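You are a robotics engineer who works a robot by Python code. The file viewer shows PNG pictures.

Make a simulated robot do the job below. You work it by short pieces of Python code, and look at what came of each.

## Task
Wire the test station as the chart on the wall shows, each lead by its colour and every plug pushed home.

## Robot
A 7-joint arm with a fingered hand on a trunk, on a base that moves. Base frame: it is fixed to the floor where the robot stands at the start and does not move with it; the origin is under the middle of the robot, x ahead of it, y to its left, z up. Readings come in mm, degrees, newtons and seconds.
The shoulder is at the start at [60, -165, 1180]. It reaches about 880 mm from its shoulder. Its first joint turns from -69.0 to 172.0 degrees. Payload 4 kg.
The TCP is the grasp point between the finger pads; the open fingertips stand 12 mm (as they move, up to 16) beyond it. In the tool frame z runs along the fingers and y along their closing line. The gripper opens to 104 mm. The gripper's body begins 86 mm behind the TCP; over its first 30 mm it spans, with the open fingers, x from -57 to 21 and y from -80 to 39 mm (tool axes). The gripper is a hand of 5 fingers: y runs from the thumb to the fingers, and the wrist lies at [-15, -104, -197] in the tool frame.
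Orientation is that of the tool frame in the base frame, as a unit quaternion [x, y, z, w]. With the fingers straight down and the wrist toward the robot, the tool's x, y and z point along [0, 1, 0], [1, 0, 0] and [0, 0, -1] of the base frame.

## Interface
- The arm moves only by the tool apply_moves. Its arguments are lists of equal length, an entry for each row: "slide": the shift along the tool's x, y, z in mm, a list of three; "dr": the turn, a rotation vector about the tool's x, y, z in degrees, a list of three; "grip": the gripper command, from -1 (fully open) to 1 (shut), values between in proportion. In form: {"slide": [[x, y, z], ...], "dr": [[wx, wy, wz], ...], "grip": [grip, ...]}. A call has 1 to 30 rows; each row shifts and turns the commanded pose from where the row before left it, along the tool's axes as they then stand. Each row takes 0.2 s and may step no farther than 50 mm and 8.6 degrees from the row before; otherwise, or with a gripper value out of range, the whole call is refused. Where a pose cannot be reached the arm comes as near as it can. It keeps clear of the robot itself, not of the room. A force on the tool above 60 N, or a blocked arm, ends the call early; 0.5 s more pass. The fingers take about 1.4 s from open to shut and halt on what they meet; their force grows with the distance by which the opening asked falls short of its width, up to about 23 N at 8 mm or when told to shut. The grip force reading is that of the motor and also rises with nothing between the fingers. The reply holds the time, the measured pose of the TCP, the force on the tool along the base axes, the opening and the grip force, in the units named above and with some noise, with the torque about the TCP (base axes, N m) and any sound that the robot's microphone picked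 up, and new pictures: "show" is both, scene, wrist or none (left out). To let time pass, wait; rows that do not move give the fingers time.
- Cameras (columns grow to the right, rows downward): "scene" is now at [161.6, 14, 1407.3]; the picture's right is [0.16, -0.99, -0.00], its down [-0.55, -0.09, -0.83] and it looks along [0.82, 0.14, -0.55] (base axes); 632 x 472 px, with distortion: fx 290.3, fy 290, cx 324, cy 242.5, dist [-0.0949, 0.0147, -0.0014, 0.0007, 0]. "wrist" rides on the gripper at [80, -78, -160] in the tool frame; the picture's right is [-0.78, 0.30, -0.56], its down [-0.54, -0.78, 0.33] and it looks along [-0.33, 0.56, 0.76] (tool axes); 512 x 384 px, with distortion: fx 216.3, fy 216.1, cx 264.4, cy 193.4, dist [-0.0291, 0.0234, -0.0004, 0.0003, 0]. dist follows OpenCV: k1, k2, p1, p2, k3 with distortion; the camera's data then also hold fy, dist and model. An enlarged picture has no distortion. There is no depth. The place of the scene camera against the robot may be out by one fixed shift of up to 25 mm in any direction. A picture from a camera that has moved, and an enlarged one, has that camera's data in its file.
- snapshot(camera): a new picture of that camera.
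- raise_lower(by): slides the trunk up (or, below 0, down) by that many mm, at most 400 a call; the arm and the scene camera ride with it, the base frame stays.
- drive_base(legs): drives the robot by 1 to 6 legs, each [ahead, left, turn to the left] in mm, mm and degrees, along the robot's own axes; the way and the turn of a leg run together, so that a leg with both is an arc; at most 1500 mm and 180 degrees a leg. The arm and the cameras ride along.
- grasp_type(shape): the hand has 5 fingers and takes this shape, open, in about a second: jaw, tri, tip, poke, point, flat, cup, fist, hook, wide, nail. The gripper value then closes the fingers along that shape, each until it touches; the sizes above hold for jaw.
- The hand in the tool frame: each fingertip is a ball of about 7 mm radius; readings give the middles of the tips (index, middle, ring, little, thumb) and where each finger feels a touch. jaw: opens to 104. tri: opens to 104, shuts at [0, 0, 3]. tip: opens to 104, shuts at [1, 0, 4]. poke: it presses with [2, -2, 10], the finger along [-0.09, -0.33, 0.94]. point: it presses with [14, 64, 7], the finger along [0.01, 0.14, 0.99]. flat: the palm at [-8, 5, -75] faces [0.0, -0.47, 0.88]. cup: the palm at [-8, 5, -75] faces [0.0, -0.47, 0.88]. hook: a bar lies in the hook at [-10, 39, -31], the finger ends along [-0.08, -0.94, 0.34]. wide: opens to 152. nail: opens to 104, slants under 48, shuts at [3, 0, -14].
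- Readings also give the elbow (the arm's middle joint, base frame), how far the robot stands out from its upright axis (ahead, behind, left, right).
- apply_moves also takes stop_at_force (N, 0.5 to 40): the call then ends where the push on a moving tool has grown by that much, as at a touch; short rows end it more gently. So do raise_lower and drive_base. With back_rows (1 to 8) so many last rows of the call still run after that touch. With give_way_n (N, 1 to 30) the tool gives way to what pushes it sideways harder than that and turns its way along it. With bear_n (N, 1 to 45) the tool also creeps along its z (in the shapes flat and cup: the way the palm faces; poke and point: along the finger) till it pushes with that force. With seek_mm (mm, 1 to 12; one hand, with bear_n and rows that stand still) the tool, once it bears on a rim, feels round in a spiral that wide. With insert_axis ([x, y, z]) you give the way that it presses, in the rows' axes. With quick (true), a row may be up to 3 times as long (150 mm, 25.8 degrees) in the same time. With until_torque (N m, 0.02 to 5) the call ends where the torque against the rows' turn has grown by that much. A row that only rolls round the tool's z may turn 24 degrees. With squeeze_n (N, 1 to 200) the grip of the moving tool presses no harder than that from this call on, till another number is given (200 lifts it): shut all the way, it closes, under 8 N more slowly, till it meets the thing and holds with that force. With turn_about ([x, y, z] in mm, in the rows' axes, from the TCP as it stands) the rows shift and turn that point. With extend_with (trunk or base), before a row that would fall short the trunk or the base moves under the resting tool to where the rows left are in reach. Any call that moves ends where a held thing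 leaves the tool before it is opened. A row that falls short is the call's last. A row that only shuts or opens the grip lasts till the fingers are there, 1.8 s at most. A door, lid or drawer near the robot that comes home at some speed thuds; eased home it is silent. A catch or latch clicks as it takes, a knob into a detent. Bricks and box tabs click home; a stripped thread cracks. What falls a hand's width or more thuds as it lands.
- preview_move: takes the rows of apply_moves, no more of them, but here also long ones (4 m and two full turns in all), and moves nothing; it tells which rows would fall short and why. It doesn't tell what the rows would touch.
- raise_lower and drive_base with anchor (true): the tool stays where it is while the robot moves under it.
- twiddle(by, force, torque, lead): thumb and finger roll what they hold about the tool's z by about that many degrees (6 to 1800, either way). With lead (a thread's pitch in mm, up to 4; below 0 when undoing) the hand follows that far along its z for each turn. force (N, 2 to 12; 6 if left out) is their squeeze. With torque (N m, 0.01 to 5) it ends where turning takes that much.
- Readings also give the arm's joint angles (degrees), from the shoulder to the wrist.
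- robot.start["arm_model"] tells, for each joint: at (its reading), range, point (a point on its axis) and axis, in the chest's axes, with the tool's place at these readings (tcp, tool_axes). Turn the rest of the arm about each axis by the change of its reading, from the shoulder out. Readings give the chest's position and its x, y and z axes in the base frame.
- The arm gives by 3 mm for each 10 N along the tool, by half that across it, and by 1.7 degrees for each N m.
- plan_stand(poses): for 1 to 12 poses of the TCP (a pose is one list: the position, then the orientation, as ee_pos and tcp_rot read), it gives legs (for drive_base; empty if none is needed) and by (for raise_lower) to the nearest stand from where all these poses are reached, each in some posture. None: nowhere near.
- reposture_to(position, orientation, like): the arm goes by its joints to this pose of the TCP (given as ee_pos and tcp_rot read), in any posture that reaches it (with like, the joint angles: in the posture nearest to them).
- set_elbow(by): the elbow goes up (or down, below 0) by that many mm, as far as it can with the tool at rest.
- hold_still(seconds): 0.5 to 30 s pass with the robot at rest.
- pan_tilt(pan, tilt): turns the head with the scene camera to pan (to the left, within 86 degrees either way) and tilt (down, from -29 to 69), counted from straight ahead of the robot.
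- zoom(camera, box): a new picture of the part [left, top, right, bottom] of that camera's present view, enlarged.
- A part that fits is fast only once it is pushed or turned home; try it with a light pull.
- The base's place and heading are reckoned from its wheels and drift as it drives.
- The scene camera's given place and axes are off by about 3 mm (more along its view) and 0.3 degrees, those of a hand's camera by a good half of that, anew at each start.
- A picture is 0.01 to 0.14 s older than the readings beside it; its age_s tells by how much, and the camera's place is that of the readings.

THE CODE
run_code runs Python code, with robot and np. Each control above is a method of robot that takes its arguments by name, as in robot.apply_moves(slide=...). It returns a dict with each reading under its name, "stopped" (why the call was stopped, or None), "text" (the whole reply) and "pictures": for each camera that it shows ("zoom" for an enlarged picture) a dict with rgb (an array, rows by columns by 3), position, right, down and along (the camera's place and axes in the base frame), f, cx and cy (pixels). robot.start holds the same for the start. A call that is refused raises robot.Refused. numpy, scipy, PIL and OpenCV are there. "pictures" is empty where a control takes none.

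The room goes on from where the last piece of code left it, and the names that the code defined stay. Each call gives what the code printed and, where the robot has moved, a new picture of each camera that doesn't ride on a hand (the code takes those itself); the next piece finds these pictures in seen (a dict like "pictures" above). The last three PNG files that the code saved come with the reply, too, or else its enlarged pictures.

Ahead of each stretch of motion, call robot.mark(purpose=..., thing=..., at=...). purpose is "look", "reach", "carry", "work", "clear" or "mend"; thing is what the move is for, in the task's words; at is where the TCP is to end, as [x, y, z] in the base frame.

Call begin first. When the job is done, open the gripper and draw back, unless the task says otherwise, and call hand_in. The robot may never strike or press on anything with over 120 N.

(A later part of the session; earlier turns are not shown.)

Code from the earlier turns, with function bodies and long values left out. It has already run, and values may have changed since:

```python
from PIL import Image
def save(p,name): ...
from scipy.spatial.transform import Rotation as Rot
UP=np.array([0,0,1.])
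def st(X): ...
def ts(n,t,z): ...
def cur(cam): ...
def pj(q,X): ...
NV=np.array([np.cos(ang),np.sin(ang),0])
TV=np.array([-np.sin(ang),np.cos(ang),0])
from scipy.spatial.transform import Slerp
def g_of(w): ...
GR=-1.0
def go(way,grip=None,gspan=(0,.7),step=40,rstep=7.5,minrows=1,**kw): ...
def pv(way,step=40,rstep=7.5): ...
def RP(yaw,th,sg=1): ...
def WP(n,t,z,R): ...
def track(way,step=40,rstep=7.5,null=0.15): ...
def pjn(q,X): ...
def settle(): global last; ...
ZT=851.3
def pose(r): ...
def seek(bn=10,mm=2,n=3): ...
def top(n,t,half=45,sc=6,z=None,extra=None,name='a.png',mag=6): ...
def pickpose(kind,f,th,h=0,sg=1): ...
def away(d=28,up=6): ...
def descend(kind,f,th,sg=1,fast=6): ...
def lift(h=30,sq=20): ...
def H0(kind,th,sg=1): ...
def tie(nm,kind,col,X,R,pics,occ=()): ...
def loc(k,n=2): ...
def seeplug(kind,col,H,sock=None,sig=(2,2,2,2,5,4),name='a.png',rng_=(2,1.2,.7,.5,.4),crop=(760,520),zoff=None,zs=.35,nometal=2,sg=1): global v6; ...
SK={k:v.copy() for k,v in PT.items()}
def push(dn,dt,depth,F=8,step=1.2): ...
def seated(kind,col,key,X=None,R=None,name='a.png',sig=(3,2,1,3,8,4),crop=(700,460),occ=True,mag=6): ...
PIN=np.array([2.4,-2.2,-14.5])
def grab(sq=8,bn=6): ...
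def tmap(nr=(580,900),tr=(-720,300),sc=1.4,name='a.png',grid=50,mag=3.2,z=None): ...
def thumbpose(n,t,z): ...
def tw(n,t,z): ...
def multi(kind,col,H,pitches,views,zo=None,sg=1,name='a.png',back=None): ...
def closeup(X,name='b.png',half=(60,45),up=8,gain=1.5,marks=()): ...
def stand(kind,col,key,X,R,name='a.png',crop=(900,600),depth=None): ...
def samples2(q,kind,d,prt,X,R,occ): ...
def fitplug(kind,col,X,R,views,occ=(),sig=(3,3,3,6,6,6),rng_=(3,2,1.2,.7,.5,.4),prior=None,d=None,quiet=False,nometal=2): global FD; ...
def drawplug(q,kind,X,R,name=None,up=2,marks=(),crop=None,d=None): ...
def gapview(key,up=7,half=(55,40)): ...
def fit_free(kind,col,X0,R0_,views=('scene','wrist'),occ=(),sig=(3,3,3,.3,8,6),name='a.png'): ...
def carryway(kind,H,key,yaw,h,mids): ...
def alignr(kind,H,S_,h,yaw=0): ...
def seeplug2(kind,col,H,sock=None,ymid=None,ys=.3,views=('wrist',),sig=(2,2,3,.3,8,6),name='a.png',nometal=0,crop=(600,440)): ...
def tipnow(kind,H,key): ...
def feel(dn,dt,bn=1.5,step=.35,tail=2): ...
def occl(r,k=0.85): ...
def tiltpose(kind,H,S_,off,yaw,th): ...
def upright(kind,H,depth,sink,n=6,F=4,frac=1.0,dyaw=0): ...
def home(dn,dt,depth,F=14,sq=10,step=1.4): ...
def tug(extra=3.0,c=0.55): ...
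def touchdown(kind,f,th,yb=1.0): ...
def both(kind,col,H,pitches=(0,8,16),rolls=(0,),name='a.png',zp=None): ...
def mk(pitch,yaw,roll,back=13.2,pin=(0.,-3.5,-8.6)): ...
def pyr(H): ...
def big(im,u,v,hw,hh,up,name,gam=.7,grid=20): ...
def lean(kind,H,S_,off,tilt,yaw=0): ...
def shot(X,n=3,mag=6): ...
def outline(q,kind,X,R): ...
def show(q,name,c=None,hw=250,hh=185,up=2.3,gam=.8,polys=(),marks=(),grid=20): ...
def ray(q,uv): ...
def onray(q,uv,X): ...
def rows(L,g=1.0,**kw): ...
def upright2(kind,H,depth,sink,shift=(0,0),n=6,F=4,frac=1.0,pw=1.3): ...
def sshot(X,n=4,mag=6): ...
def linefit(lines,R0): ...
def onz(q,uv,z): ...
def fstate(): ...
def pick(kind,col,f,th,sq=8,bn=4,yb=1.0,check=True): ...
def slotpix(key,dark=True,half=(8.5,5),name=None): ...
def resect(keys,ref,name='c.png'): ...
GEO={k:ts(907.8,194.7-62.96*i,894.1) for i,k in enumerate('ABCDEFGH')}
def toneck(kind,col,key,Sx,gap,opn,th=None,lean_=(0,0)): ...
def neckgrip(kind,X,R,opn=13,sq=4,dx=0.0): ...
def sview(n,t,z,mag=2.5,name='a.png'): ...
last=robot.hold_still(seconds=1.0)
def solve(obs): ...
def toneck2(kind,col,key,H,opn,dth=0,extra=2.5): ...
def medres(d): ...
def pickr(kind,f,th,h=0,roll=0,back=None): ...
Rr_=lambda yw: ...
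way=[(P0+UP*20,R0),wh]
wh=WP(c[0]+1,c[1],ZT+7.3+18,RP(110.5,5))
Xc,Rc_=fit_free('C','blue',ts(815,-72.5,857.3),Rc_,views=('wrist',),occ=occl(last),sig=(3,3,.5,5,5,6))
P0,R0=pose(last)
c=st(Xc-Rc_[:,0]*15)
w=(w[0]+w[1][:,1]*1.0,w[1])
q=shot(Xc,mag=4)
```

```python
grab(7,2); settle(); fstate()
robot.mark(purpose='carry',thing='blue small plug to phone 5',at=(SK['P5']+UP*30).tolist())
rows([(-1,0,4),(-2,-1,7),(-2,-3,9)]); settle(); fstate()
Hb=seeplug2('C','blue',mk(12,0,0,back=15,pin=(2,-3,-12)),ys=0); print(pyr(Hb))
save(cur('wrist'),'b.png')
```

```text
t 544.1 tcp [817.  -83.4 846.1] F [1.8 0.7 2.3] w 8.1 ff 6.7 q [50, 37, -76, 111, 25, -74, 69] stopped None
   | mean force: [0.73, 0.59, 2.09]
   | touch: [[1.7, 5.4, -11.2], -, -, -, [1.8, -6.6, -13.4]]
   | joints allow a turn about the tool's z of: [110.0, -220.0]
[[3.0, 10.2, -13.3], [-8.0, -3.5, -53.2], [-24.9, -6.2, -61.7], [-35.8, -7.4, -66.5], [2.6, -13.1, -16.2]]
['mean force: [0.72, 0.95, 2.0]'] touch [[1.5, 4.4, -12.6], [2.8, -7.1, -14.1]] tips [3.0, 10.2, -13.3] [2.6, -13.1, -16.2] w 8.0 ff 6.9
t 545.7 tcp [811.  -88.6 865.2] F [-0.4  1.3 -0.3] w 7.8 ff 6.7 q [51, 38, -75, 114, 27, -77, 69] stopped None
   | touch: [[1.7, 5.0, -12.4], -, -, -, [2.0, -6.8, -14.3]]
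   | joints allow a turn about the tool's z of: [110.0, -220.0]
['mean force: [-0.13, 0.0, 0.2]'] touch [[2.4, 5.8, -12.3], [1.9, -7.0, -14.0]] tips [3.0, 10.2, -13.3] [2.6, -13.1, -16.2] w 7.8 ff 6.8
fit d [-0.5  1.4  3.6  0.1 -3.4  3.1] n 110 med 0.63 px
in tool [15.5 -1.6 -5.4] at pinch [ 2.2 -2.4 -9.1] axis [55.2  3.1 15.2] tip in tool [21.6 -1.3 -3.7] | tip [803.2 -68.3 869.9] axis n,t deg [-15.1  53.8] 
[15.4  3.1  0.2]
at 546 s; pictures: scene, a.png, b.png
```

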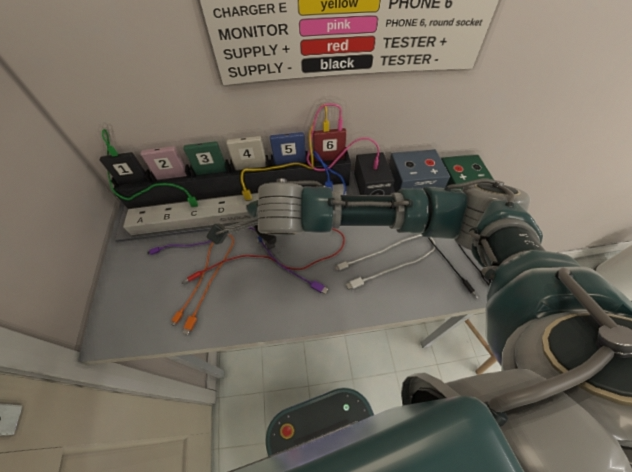

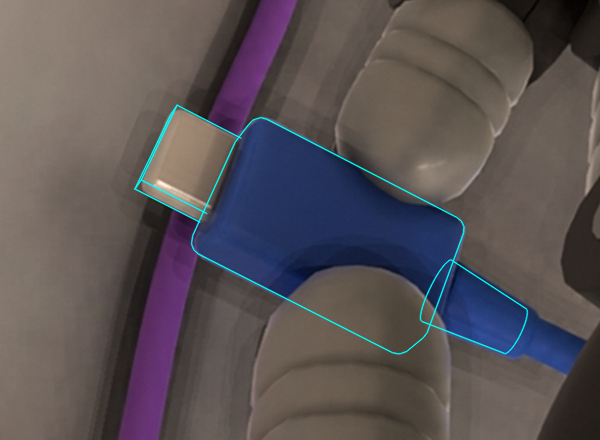

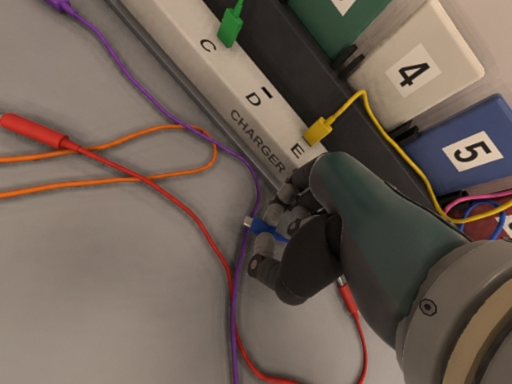

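```python
sview(950,-200,1000,mag=3.5,name='a.png')
P0,R0=pose(last)
wl=lean('C',Hb,SK['P5'],(-2,0,20),12)
sl=Slerp([0,1],Rot.from_matrix([R0,wl[1]]))
way=[WP(805,-110,940,sl(.22).as_matrix()),WP(840,-135,1025,sl(.6).as_matrix()),WP(915,-155,1062,sl(.92).as_matrix()),wl]
track(way); pv(way)
```

```text
0 [811. -88. 865.] [ 51.  38. -75. 114.  28. -76.  69.] e0 0 wr [ 727. -142. 1065.] el [ 670. -458. 1061.]
3 [ 810. -111.  922.] [ 57.  43. -78. 124.  25. -79.  57.] e0 0 wr [ 699. -160. 1110.] el [ 678. -480. 1096.]
6 [ 829. -128.  983.] [ 65.  48. -80. 130.  23. -76.  39.] e0 0 wr [ 690. -181. 1150.] el [ 681. -501. 1134.]
9 [ 866. -141. 1030.] [ 70.  54. -80. 130.  23. -64.  18.] e0 0 wr [ 707. -210. 1171.] el [ 670. -528. 1162.]
12 [ 930. -154. 1056.] [ 73.  58. -81. 121.  27. -43.  -8.] e0 0 wr [ 763. -247. 1173.] el [ 656. -549. 1179.]
14 [ 981. -161. 1053.] [ 74.  57. -83. 110.  33. -32. -22.] e0 0 wr [ 814. -262. 1162.] el [ 661. -543. 1181.]
14 rows: every row is in reach
fingertips at the last pose, as now bent (base frame): [[971.0, 125.0, 1056.0], [941.0, 105.0, 1087.0], [942.0, 104.0, 1106.0], [944.0, 104.0, 1119.0], [975.0, 103.0, 1059.0]]
at 546 s; pictures: scene, a.png
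```

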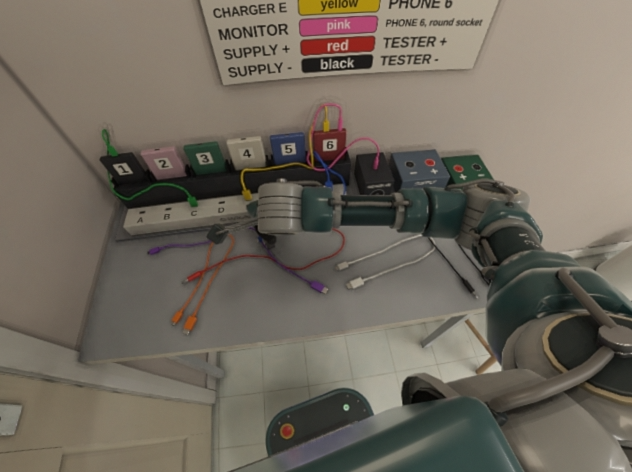

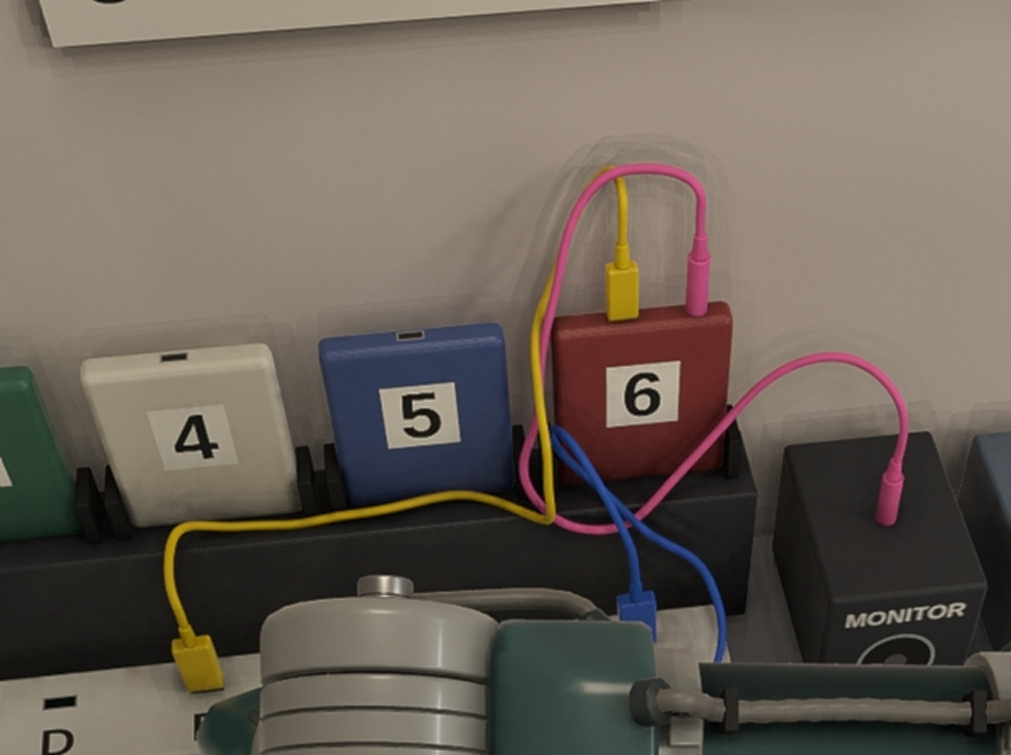

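```python
w3=lean('C',Hb,SK['P5'],(-14,0,24),13)
go(way[:2]+[WP(905,-153,1060,sl(.9).as_matrix()),w3],step=26,rstep=6); settle(); fstate()
Hb2=seeplug2('C','blue',Hb,SK['P5'],ys=0); print(pyr(Hb2))
save(cur('wrist'),'b.png'); sview(960,-170,1030,mag=4,name='c.png')
```

```text
t 550.1 tcp [ 968.  -161.7 1057.5] F [-0.2  1.1  0.1] w 7.8 ff 6.6 q [82, 58, -91, 114, 30, -32, -14] stopped None
   | touch: [[2.5, 5.1, -11.7], -, -, -, [2.3, -6.4, -13.1]]
   | joints allow a turn about the tool's z of: [210.0, -220.0]
   rows 17 err [-1.1 -0.9  1. ] [ 0.2  0.  -0.4]
['mean force: [-0.35, -0.14, -0.05]'] touch [[2.0, 4.5, -11.5], [2.1, -6.6, -13.3]] tips [3.0, 10.2, -13.3] [2.6, -13.1, -16.2] w 7.8 ff 6.8
fit d [ 0.1  0.3 -0.6  0.1  1.7  1.4] n 105 med 0.50 px
in tool [15.7 -1.4 -5.9] at pinch [ 2.1 -2.5 -9.3] axis [55.5  4.5 13.5] tip in tool [21.9 -0.8 -4.4] | tip [ 955.  -164.5 1039.5] axis n,t deg [-14.5   1.7] ('tip-socket', array([-14.6,  -1.3,  24.2]))
[13.7  4.5  0.2]
at 551 s; pictures: scene, a.png, b.png, c.png
```

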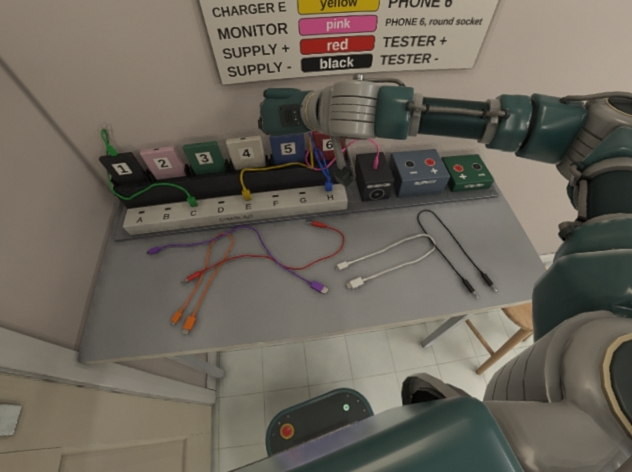

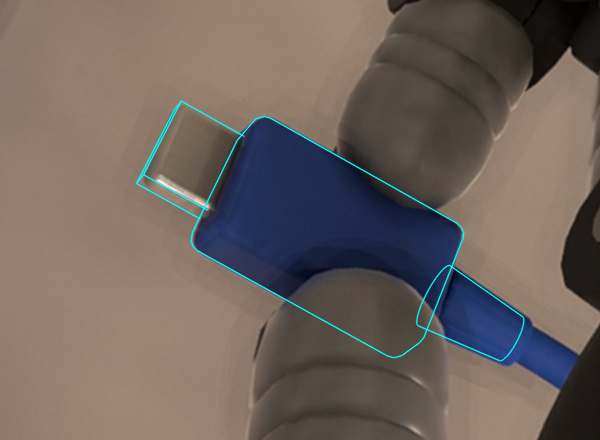

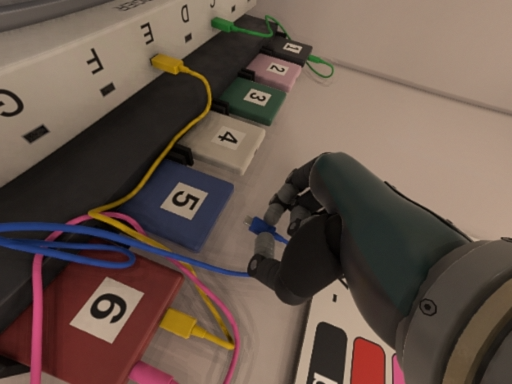

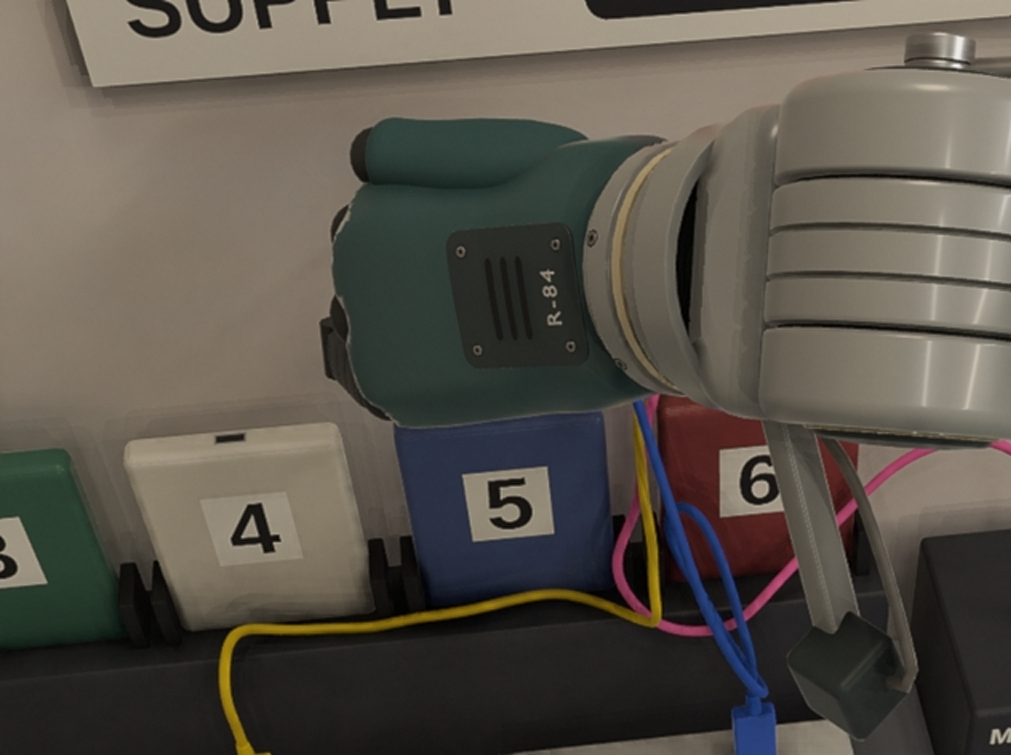

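```python
Hb=Hb2
q=shot(SK['P5']+UP*8,n=4)
slot=lambda S_,a,b:np.array([S_+TV*x*a+NV*y*b for x,y in((1,1),(1,-1),(-1,-1),(-1,1))])
show(q,'a.png',c=pj(q,SK['P5']),hw=130,hh=100,up=4.4,marks=[SK['P5']],polys=[pjn(q,slot(SK['P5'],4.5,1.6))],grid=20)
q4=shot(SK['P4'],n=4); show(q4,'b.png',c=pj(q4,SK['P4']),hw=130,hh=100,up=4.4,marks=[SK['P4']],grid=20)
qs=sshot(SK['P4']); show(qs,'c.png',c=pj(qs,SK['P4']),hw=130,hh=100,up=4.4,marks=[SK['P4']],grid=20)
print(st(np.array(q['position'])),pj(q,SK['P5']))
```

```text
[ 792.5 -244.9 1064.7] [208.6 171.9]
at 551 s; pictures: a.png, b.png, c.png
```

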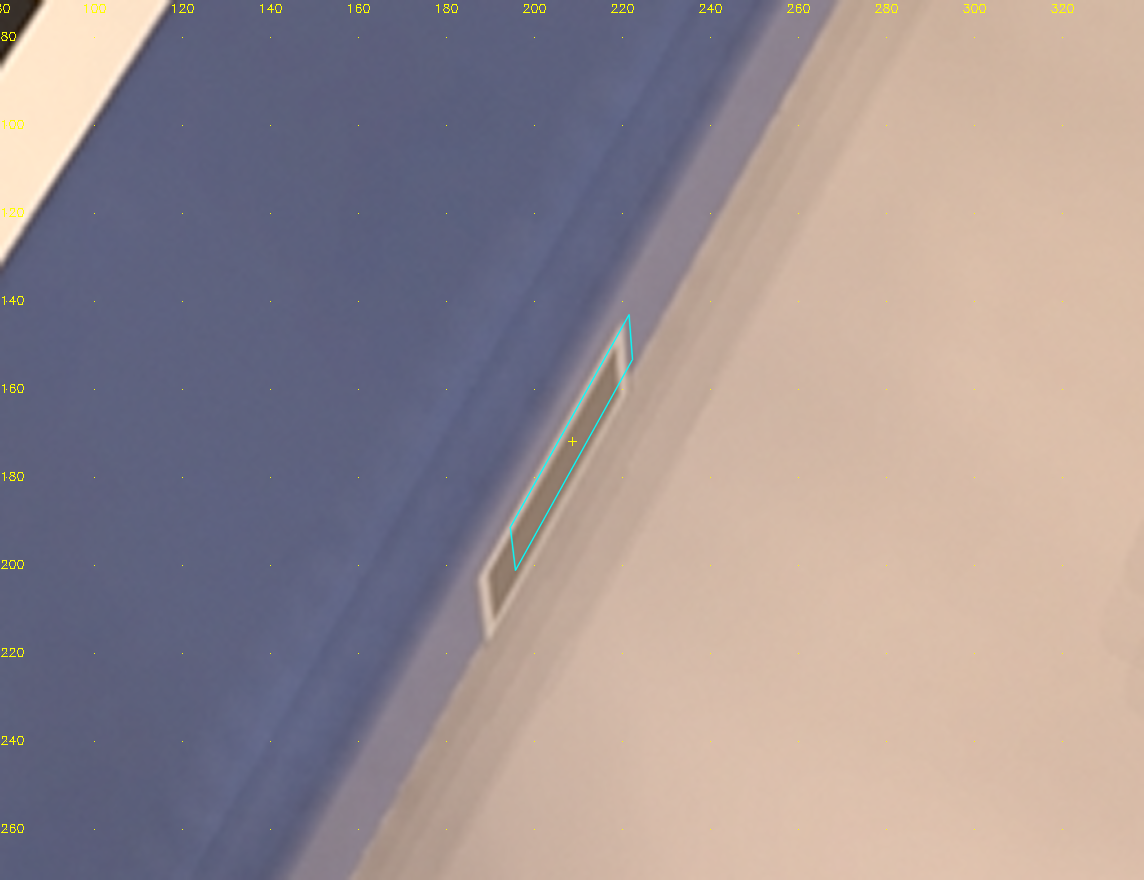

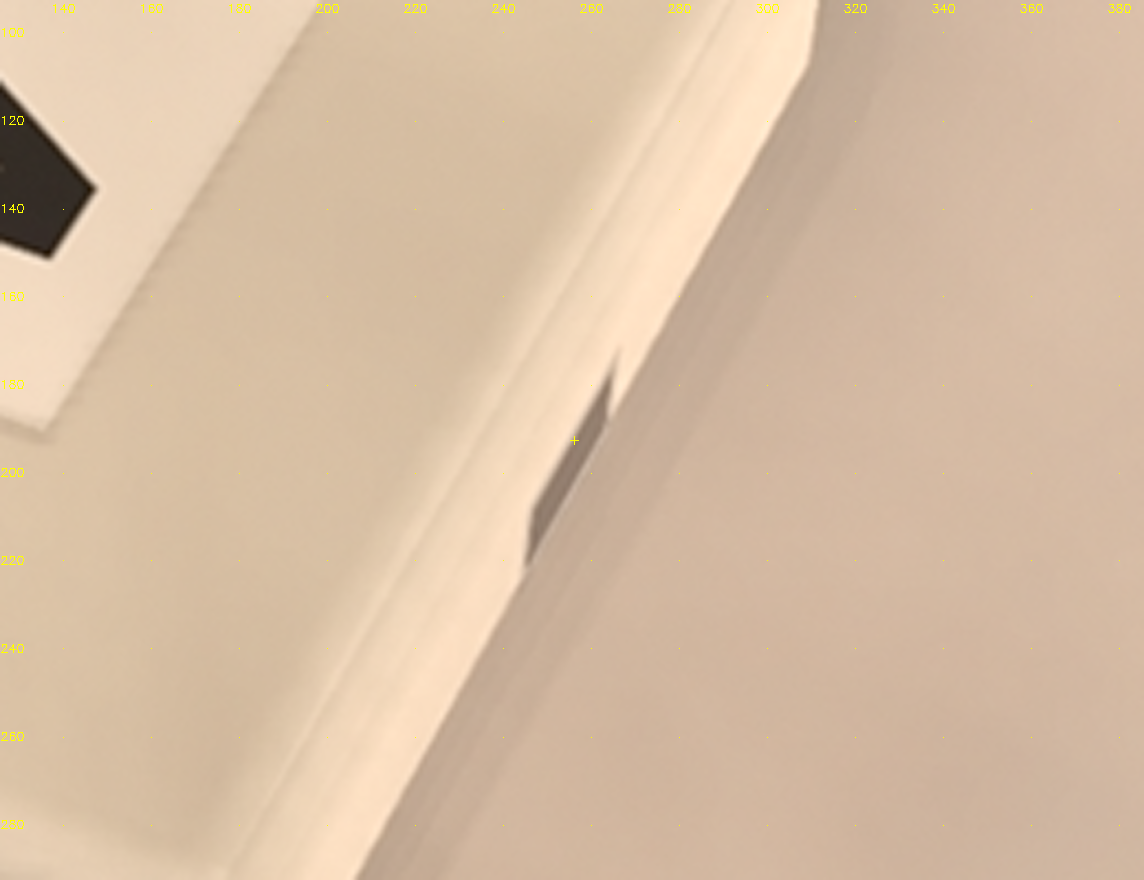

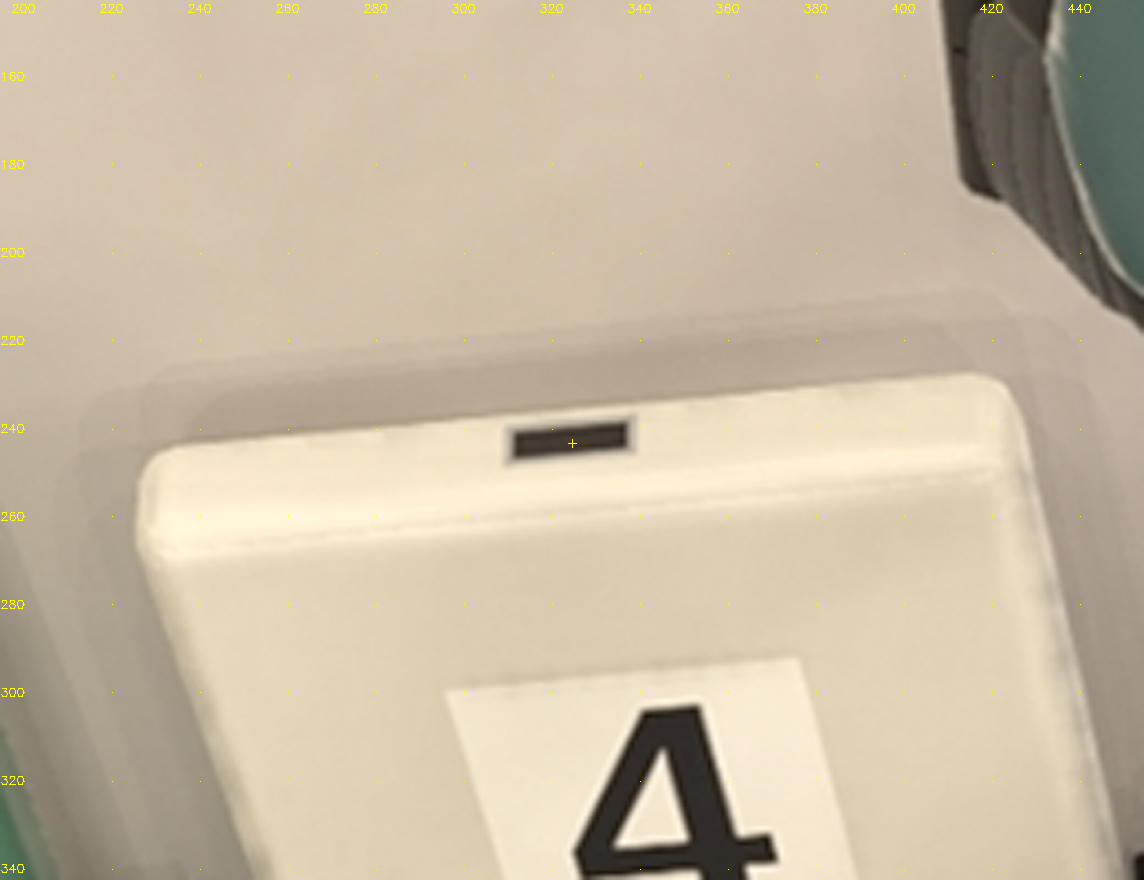

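```python
obs=[(q,(204.3,181.0),SK['P5']),(q4,(255.3,199.0),SK['P4'])]
SK['F']=GEO['F'].copy(); SK['G']=GEO['G'].copy()
oF=slotpix('F'); oG=slotpix('G'); Image.fromarray(np.hstack([oF[2],oG[2]])).save('a.png')
x1=solve(obs)
x2=solve(obs+[(oF[0],oF[1],GEO['F']),(oG[0],oG[1],GEO['G'])])
print(st(onray(q,(204.3,181.0),SK['P5'])-SK['P5']))
```

```text
shift [-0.2 -1.8  0.3] res [[0.05, -0.0, 0.18], [-0.05, 0.0, -0.18]]
shift [ 0.1 -1.6  0.3] res [[0.03, 0.05, 0.2], [-0.0, -0.05, -0.17], [-0.02, -0.02, -0.03], [-0.01, 0.01, -0.0]]
[ 0.6 -1.4 -0.1]
at 551 s; pictures: a.png
```

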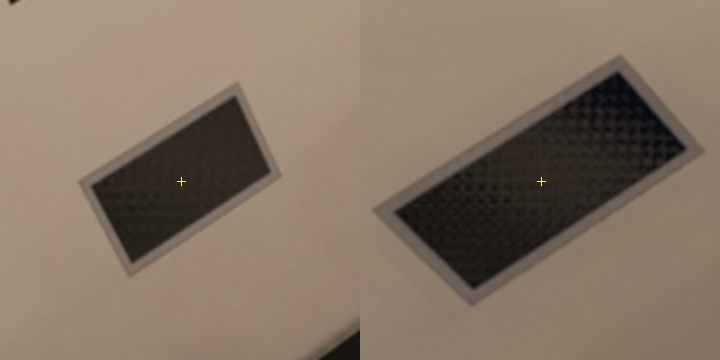

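```python
GEO['P5']=SK['P5'].copy(); GEO['P4']=SK['P4'].copy(); GEO['P3']=SK['P3'].copy(); GEO['P2']=SK['P2'].copy()
SK['P5']=GEO['P5']+x2
Hb=seeplug2('C','blue',Hb,SK['P5'],ymid=-3.3,ys=.25); print(pyr(Hb))
wl=lean('C',Hb,SK['P5'],(0,0,2.5),14)
go([lean('C',Hb,SK['P5'],(-1,0,12),14),wl],step=9); settle()
def fixsock(key,uv=None,q=None,ch=(),others=()):
    obs=list(others); ims=[]
    if uv is not None: obs.append((q,uv,GEO[key]))
    for k in ch:
        SK[k]=GEO[k]+(SK[key]-GEO[key]); o=slotpix(k); obs.append((o[0],o[1],GEO[k])); ims.append(o[2])
    if ims: Image.fromarray(np.hstack(ims)).save('c.png')
    x=solve(obs); SK[key]=GEO[key]+x
    if uv is not None: SK[key]=onray(q,uv,SK[key])
    return x
Hb=seeplug2('C','blue',Hb,SK['P5'],ymid=-3.3,ys=.25,name='b.png'); print(pyr(Hb))
q=shot(SK['P5']+UP*4,n=4); P0,R0=pose(last)
show(q,'a.png',c=pj(q,SK['P5']+UP*4),hw=130,hh=100,up=4.4,marks=[SK['P5']],grid=20)
```

```text
fit d [ 0.1 -0.6 -1.4  0.1 -0.6  0.5] n 108 med 0.48 px
in tool [16.2 -2.  -7.2] at pinch [  2.1  -3.3 -10.9] axis [55.3  5.  14.1] tip in tool [22.4 -1.4 -5.7] | tip [ 953.7 -165.1 1039.7] axis n,t deg [-13.9   2.3] ('tip-socket', array([-16. ,  -0.3,  24.1]))
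[14.3  5.   0.4]
t 551.7 tcp [ 984.6 -159.8 1035.1] F [0.5 0.2 0.7] w 7.8 ff 6.8 q [81, 56, -93, 109, 31, -30, -18] stopped None
   | touch: [[2.0, 4.8, -11.9], -, -, -, [1.3, -6.7, -13.2]]
   | joints allow a turn about the tool's z of: [180.0, -210.0]
   rows 4 err [-0.7  1.7  0.2] [-0.1 -0.   0.1]
fit d [-0.   0.   0.1  0.1 -0.1 -0. ] n 109 med 0.49 px
in tool [16.2 -2.  -7.1] at pinch [  1.8  -3.3 -10.8] axis [55.3  5.  14.2] tip in tool [22.4 -1.4 -5.5] | tip [ 969.  -163.  1018.2] axis n,t deg [-13.7  -0.1] ('tip-socket', array([-0.7,  1.8,  2.6]))
[14.4  5.   0.5]
at 552 s; pictures: scene, b.png, a.png
```

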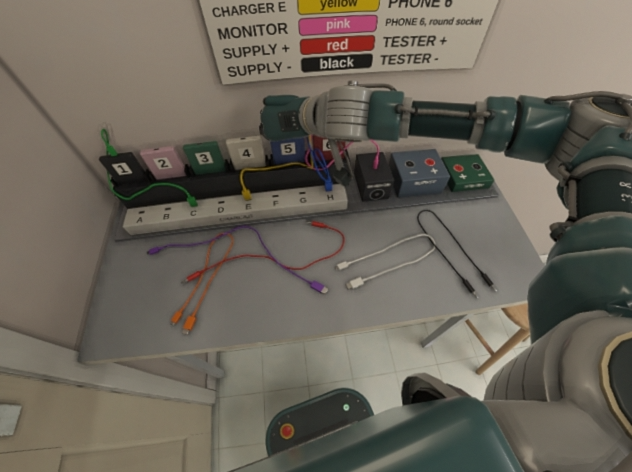

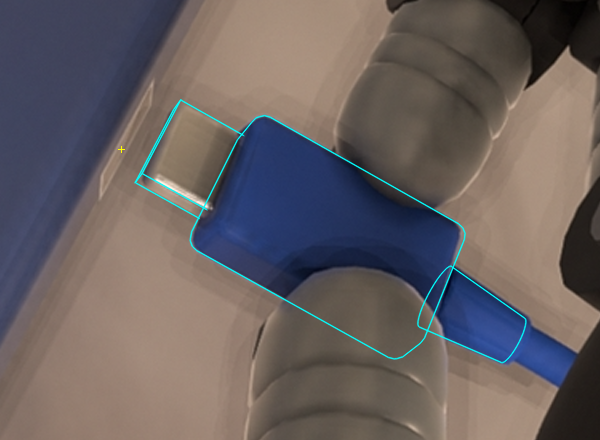

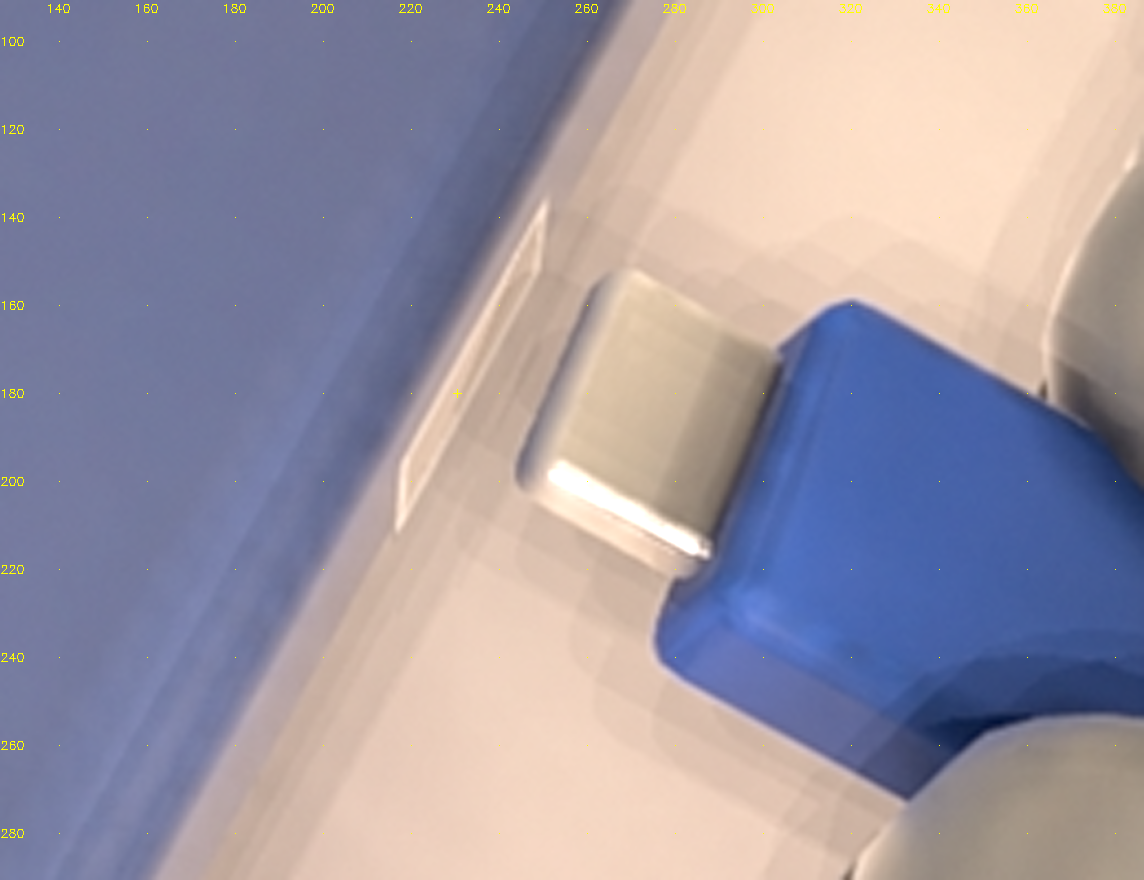

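```python
x=fixsock('P5',(233.8,173.8),q,ch=('F','G'))
for s in (3,8):
    Hx=seeplug2('C','blue',Hb,SK['P5'],ymid=-3.3,ys=.25,sig=(2,2,3,s,8,6),name='b.png'); print(pyr(Hx))
P0,R0=pose(last); X,R=P0+R0@Hx[0],R0@Hx[1]
drawplug(q,'C',X,R,'a.png',up=4.4,crop=(1140,880),marks=[SK['P5']])
```

```text
shift [ 0.2 -0.4  0.2] res [[-0.02, 0.04, 0.0], [0.01, 0.0, 0.01], [0.01, -0.04, -0.01]]
fit d [ 0.1 -0.1 -0.2  3.   0.4 -0.5] n 106 med 0.42 px
in tool [16.3 -2.1 -7.3] at pinch [  1.8  -3.3 -10.9] axis [55.4  4.5 13.8] tip in tool [22.5 -1.6 -5.7] | tip [ 968.7 -163.2 1018.2] axis n,t deg [-14.2  -0.7] ('tip-socket', array([-1.1,  0.5,  2.6]))
[14.   4.5  3.5]
fit d [ 0.1 -0.4 -0.7  8.2  1.7 -1.4] n 105 med 0.63 px
in tool [16.5 -2.3 -7.8] at pinch [  1.8  -3.3 -11. ] axis [55.8  3.8 12.4] tip in tool [22.7 -1.9 -6.4] | tip [ 968.1 -163.5 1018.3] axis n,t deg [-15.5  -1.4] ('tip-socket', array([-1.7,  0.2,  2.8]))
[12.6  3.8  8.5]
at 552 s; pictures: c.png, b.png, a.png
```

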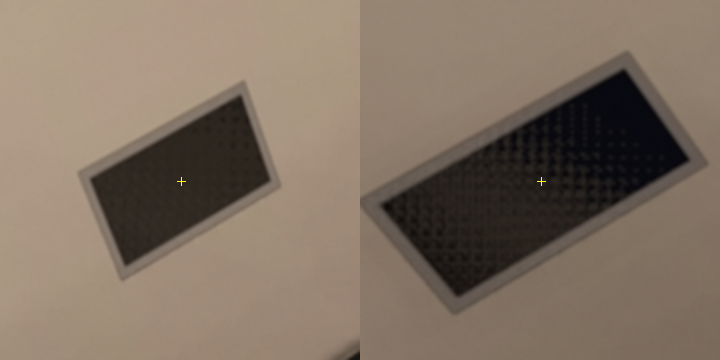

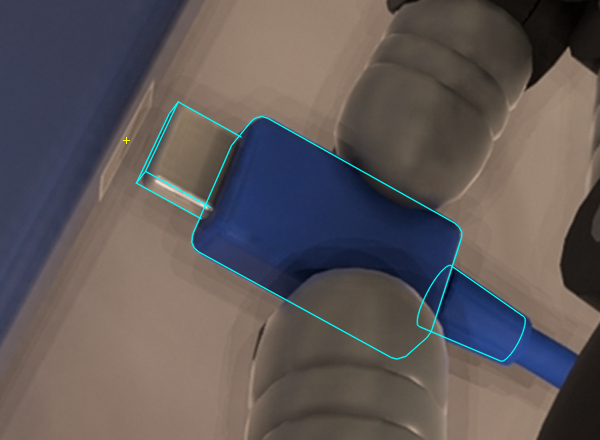

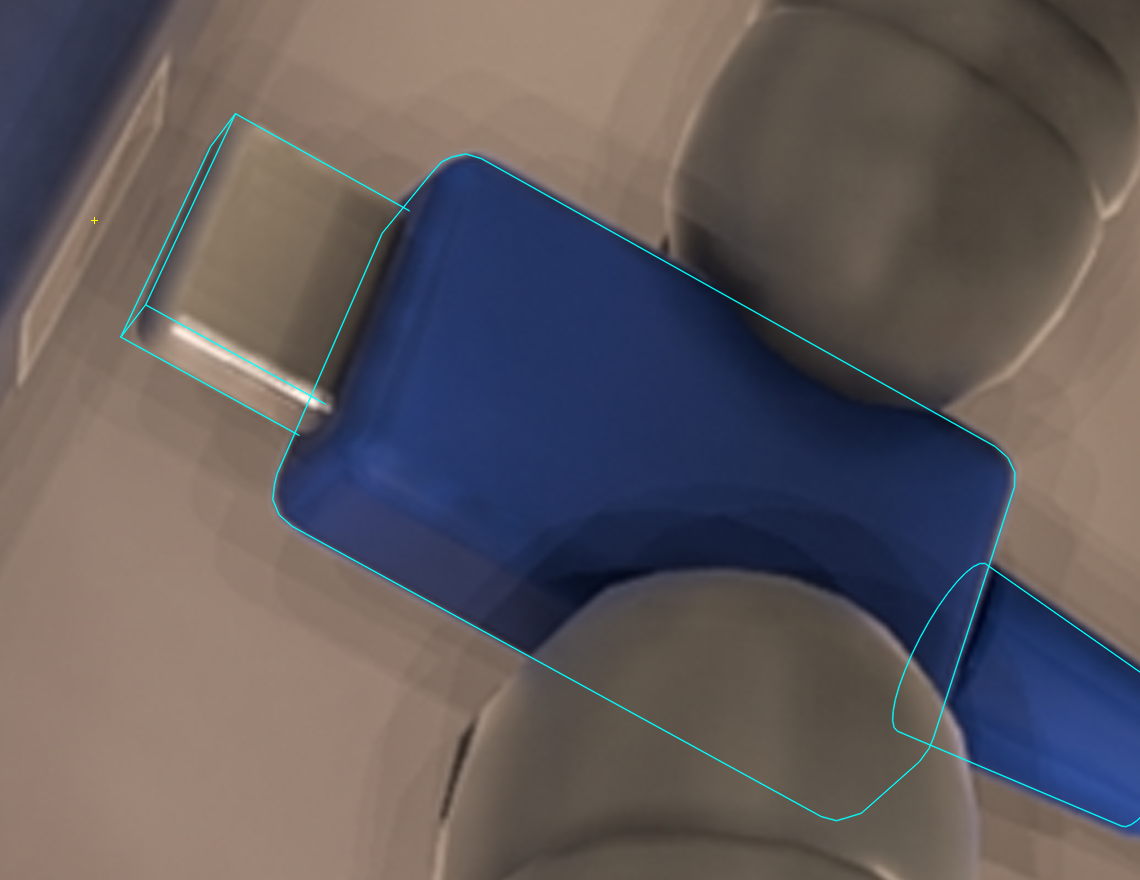

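```python
Hb=seeplug2('C','blue',Hb,SK['P5'],ymid=-3.3,ys=.25,sig=(2,2,3,3,8,6),name='b.png'); print(pyr(Hb))
d=tipnow('C',Hb,'P5')
robot.mark(purpose='work',thing='push blue small plug into phone 5',at=(pose(last)[0]-UP*9).tolist())
upright2('C',Hb,0,9,shift=(-d[0],-d[1]),F=5); settle(); fstate()
Hb2=seeplug2('C','blue',Hb,SK['P5'],ymid=-3.3,ys=.25,nometal=99,name='b.png'); print(pyr(Hb2))
q=shot(SK['P5']+UP*6,n=3); show(q,'a.png',c=pj(q,SK['P5']+UP*6),hw=130,hh=100,up=4.4,marks=[SK['P5']],grid=20)
```

```text
fit d [ 0.1 -0.1 -0.2  2.7  0.4 -0.5] n 107 med 0.42 px
in tool [16.3 -2.1 -7.2] at pinch [  1.8  -3.3 -10.9] axis [55.4  4.5 13.9] tip in tool [22.5 -1.6 -5.7] | tip [ 968.8 -163.2 1018.1] axis n,t deg [-14.1  -0.6] ('tip-socket', array([-1.1,  0.5,  2.6]))
[14.   4.5  3.2]
tip-socket [-1.1  0.5  2.6] axis [-14.1  -0.6]
turn [  0.9 -14.2   2.6]
t 554.0 tcp [ 982.2 -161.3 1033.7] F [-0.9  0.2  0.7] w 7.7 ff 7.0 q [65, 58, -81, 112, 2, -26, -9] stopped stopped in row 6: the force on the tool changed by as much as was asked; the commanded pose now lies on the row's line, as far along as the tool got
   | touch: [[1.6, 4.7, -10.2], -, -, -, [1.1, -7.0, -12.0]]
   | joints allow a turn about the tool's z of: [80.0, -220.0]
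   | stopped in row 6: the force on the tool changed by as much as was asked; the commanded pose now lies on the row's line, as far along as the tool got
['mean force: [-0.04, 0.61, 1.16]'] touch [[2.4, 4.9, -12.6], [2.0, -6.6, -12.9]] tips [3.0, 10.2, -13.3] [2.6, -13.1, -16.2] w 7.7 ff 6.9
fit d [-1.6 -0.3  0.6  0.  -0.9 -1.2] n 67 med 0.42 px
in tool [14.7 -2.6 -7. ] at pinch [  2.2  -3.3 -10.3] axis [55.3  3.2 14.6] tip in tool [20.8 -2.2 -5.4] | tip [ 970.2 -163.  1014.3] axis n,t deg [ 0.8 -1.5] ('tip-socket', array([ 0.4,  0.7, -1.3]))
[14.8  3.2  3.3]
at 555 s; pictures: scene, b.png, a.png
```

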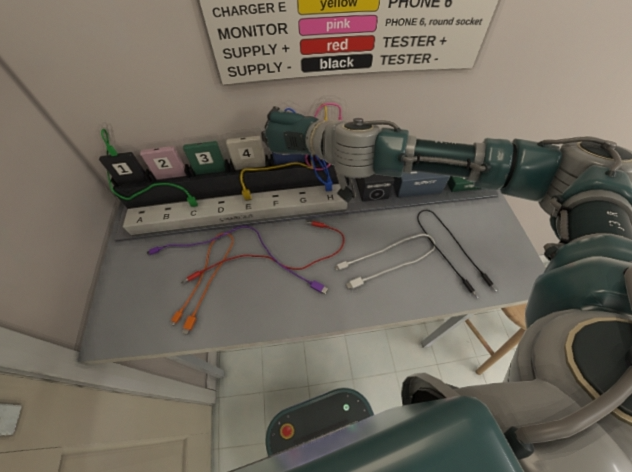

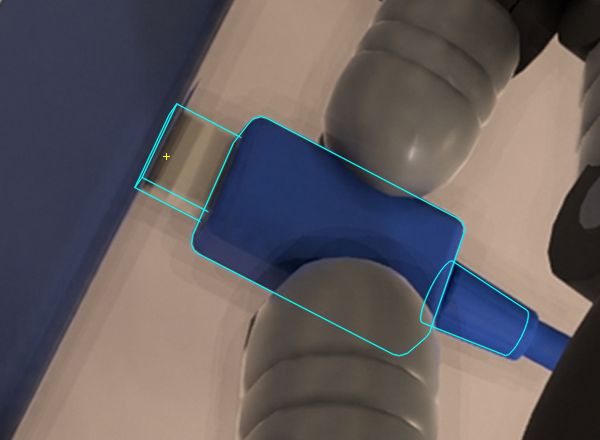

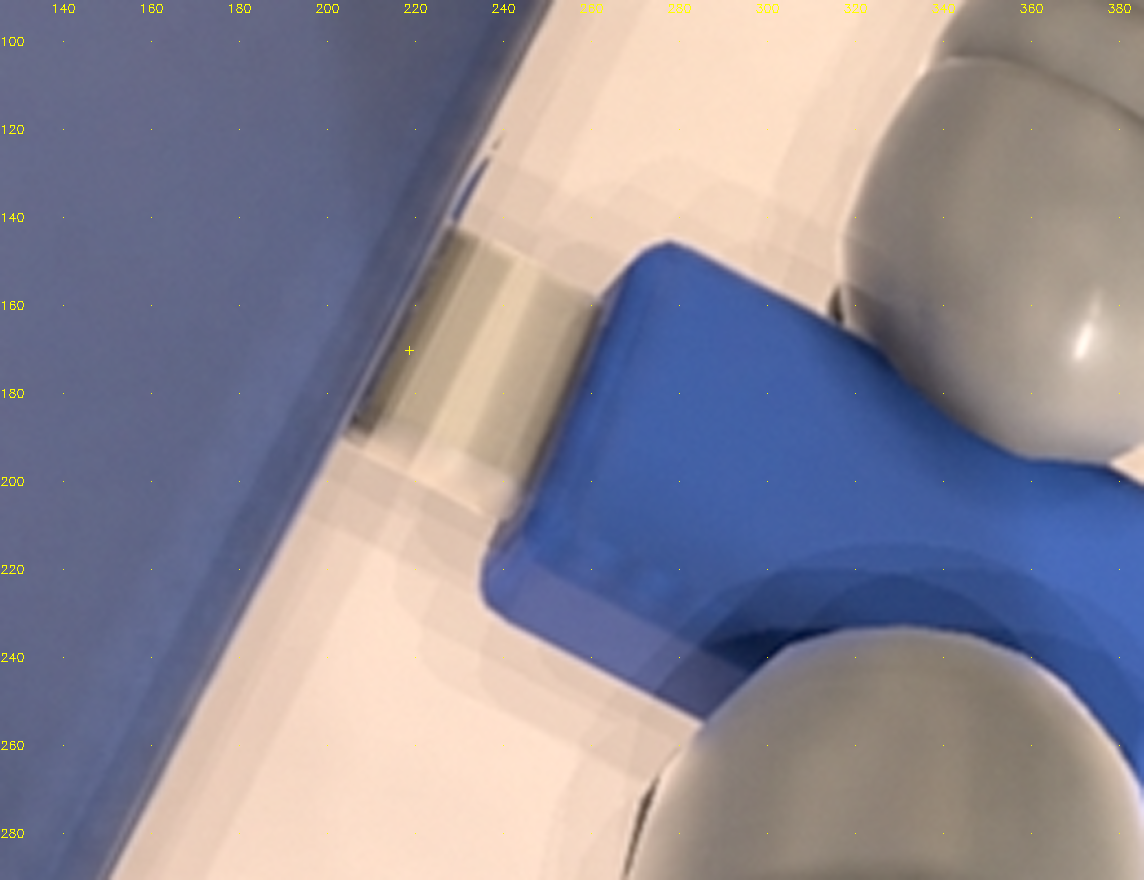

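```python
save(cur('wrist'),'b.png')
x=fixsock('P5',ch=('F','G'))
Hb2=seeplug2('C','blue',Hb2,SK['P5'],ymid=-3.3,ys=.25,nometal=99,name='d.png'); print(pyr(Hb2))
q=shot(SK['P5']+UP*3,n=6); P0,R0=pose(last)
show(q,'a.png',c=pj(q,SK['P5']+UP*3),hw=70,hh=60,up=8,marks=[SK['P5']],polys=[pjn(q,slot(SK['P5'],5.0,1.9))],grid=10)
```

```text
shift [-0.4  0.7  0. ] res [[0.01, 0.0, 0.01], [-0.01, -0.0, -0.01]]
fit d [-0.  -0.  -0.   0.  -0.1 -0. ] n 66 med 0.43 px
in tool [14.7 -2.6 -7. ] at pinch [  2.2  -3.3 -10.4] axis [55.3  3.2 14.8] tip in tool [20.8 -2.2 -5.4] | tip [ 970.2 -163.  1014.3] axis n,t deg [ 0.9 -1.5] ('tip-socket', array([ 1.1, -0.5, -1. ]))
[15.   3.2  3.3]
at 555 s; pictures: c.png, d.png, a.png
```

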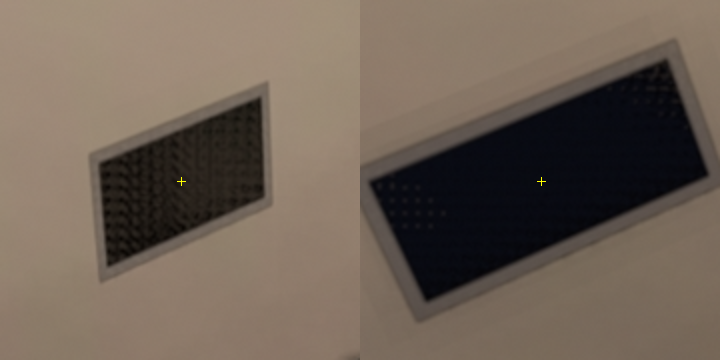

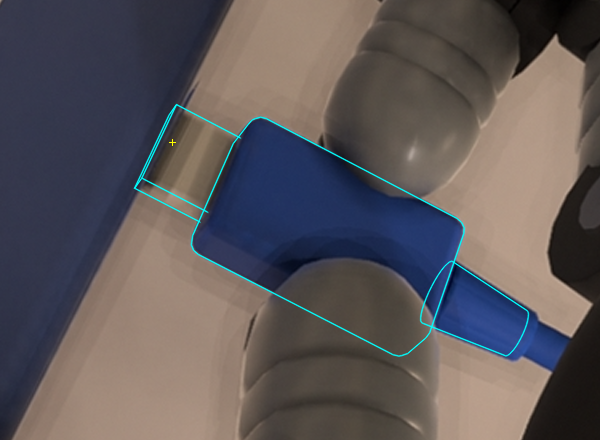

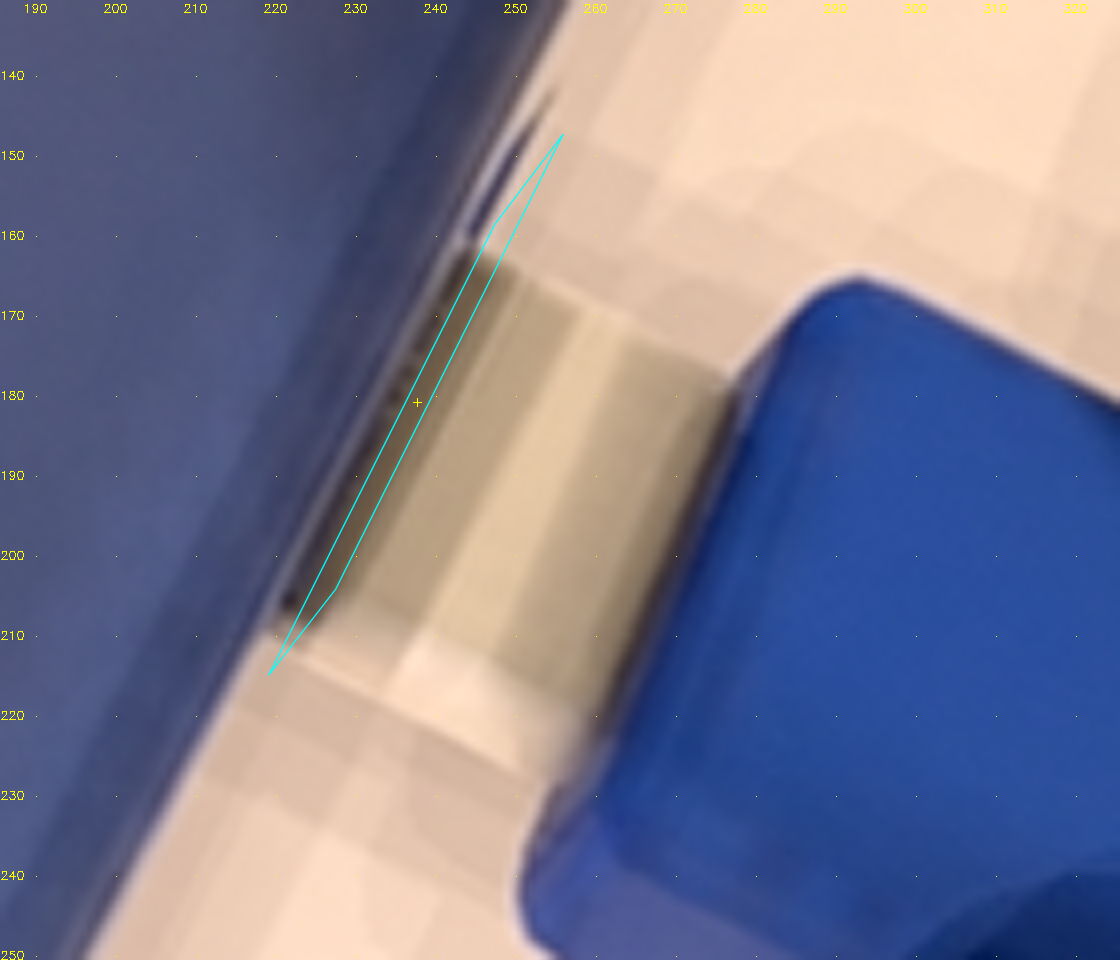

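```python
rows([(0,0,1.2),(-1.2,1.0,.2)]); 
rows([(0,0,-1.0)]*5,stop_at_force=3); settle(); fstate()
def lookC(key,kind,col,H,ch,ymid=-3.3,h=3):
    x=fixsock(key,ch=ch) if ch else None
    H2=seeplug2(kind,col,H,SK[key],ymid=ymid,ys=.25,nometal=99,name='d.png'); print(pyr(H2))
    q=shot(SK[key]+UP*h,n=6)
    show(q,'a.png',c=pj(q,SK[key]+UP*h),hw=70,hh=60,up=8,marks=[SK[key]],grid=10); return H2,q
Hb2,q=lookC('P5','C','blue',Hb2,('F','G'))
```

```text
t 556.1 tcp [ 979.4 -159.3 1035.8] F [ 0.9  0.1 -0.4] w 7.6 ff 7.1 q [64, 58, -81, 112, 1, -27, -9] stopped None
   | touch: [[2.2, 5.0, -10.1], -, -, -, [2.2, -7.8, -12.7]]
   | joints allow a turn about the tool's z of: [80.0, -220.0]
t 557.7 tcp [ 978.2 -158.4 1032.2] F [-0.3  0.1  1.8] w 7.6 ff 6.8 q [64, 58, -80, 112, 1, -27, -9] stopped stopped in row 5: the force on the tool changed by as much as was asked; the commanded pose now lies on the row's line, as far along as the tool got
   | touch: [[2.0, 4.9, -11.9], -, -, -, [0.6, -6.8, -13.0]]
   | joints allow a turn about the tool's z of: [80.0, -220.0]
   | stopped in row 5: the force on the tool changed by as much as was asked; the commanded pose now lies on the row's line, as far along as the tool got
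['mean force: [-0.29, -0.11, 1.29]'] touch [[1.9, 4.7, -11.4], [0.7, -7.2, -12.9]] tips [3.0, 10.2, -13.3] [1.7, -12.4, -16.4] w 7.6 ff 6.8
shift [-0.5 -0.5  0.1] res [[-0.0, 0.0, -0.0], [0.0, -0.0, 0.0]]
fit d [-0.6 -0.4  1.3  0.  -3.6 -2.2] n 63 med 0.37 px
in tool [13.8 -3.1 -6. ] at pinch [  1.3  -3.3 -10.1] axis [54.4  0.8 18.1] tip in tool [19.9 -3.  -3.9] | tip [ 969.9 -163.6 1014.2] axis n,t deg [ 4.5 -3.8] ('tip-socket', array([ 0.8,  0. , -1.2]))
[18.4  0.8  3.4]
at 558 s; pictures: scene, c.png, d.png, a.png
```

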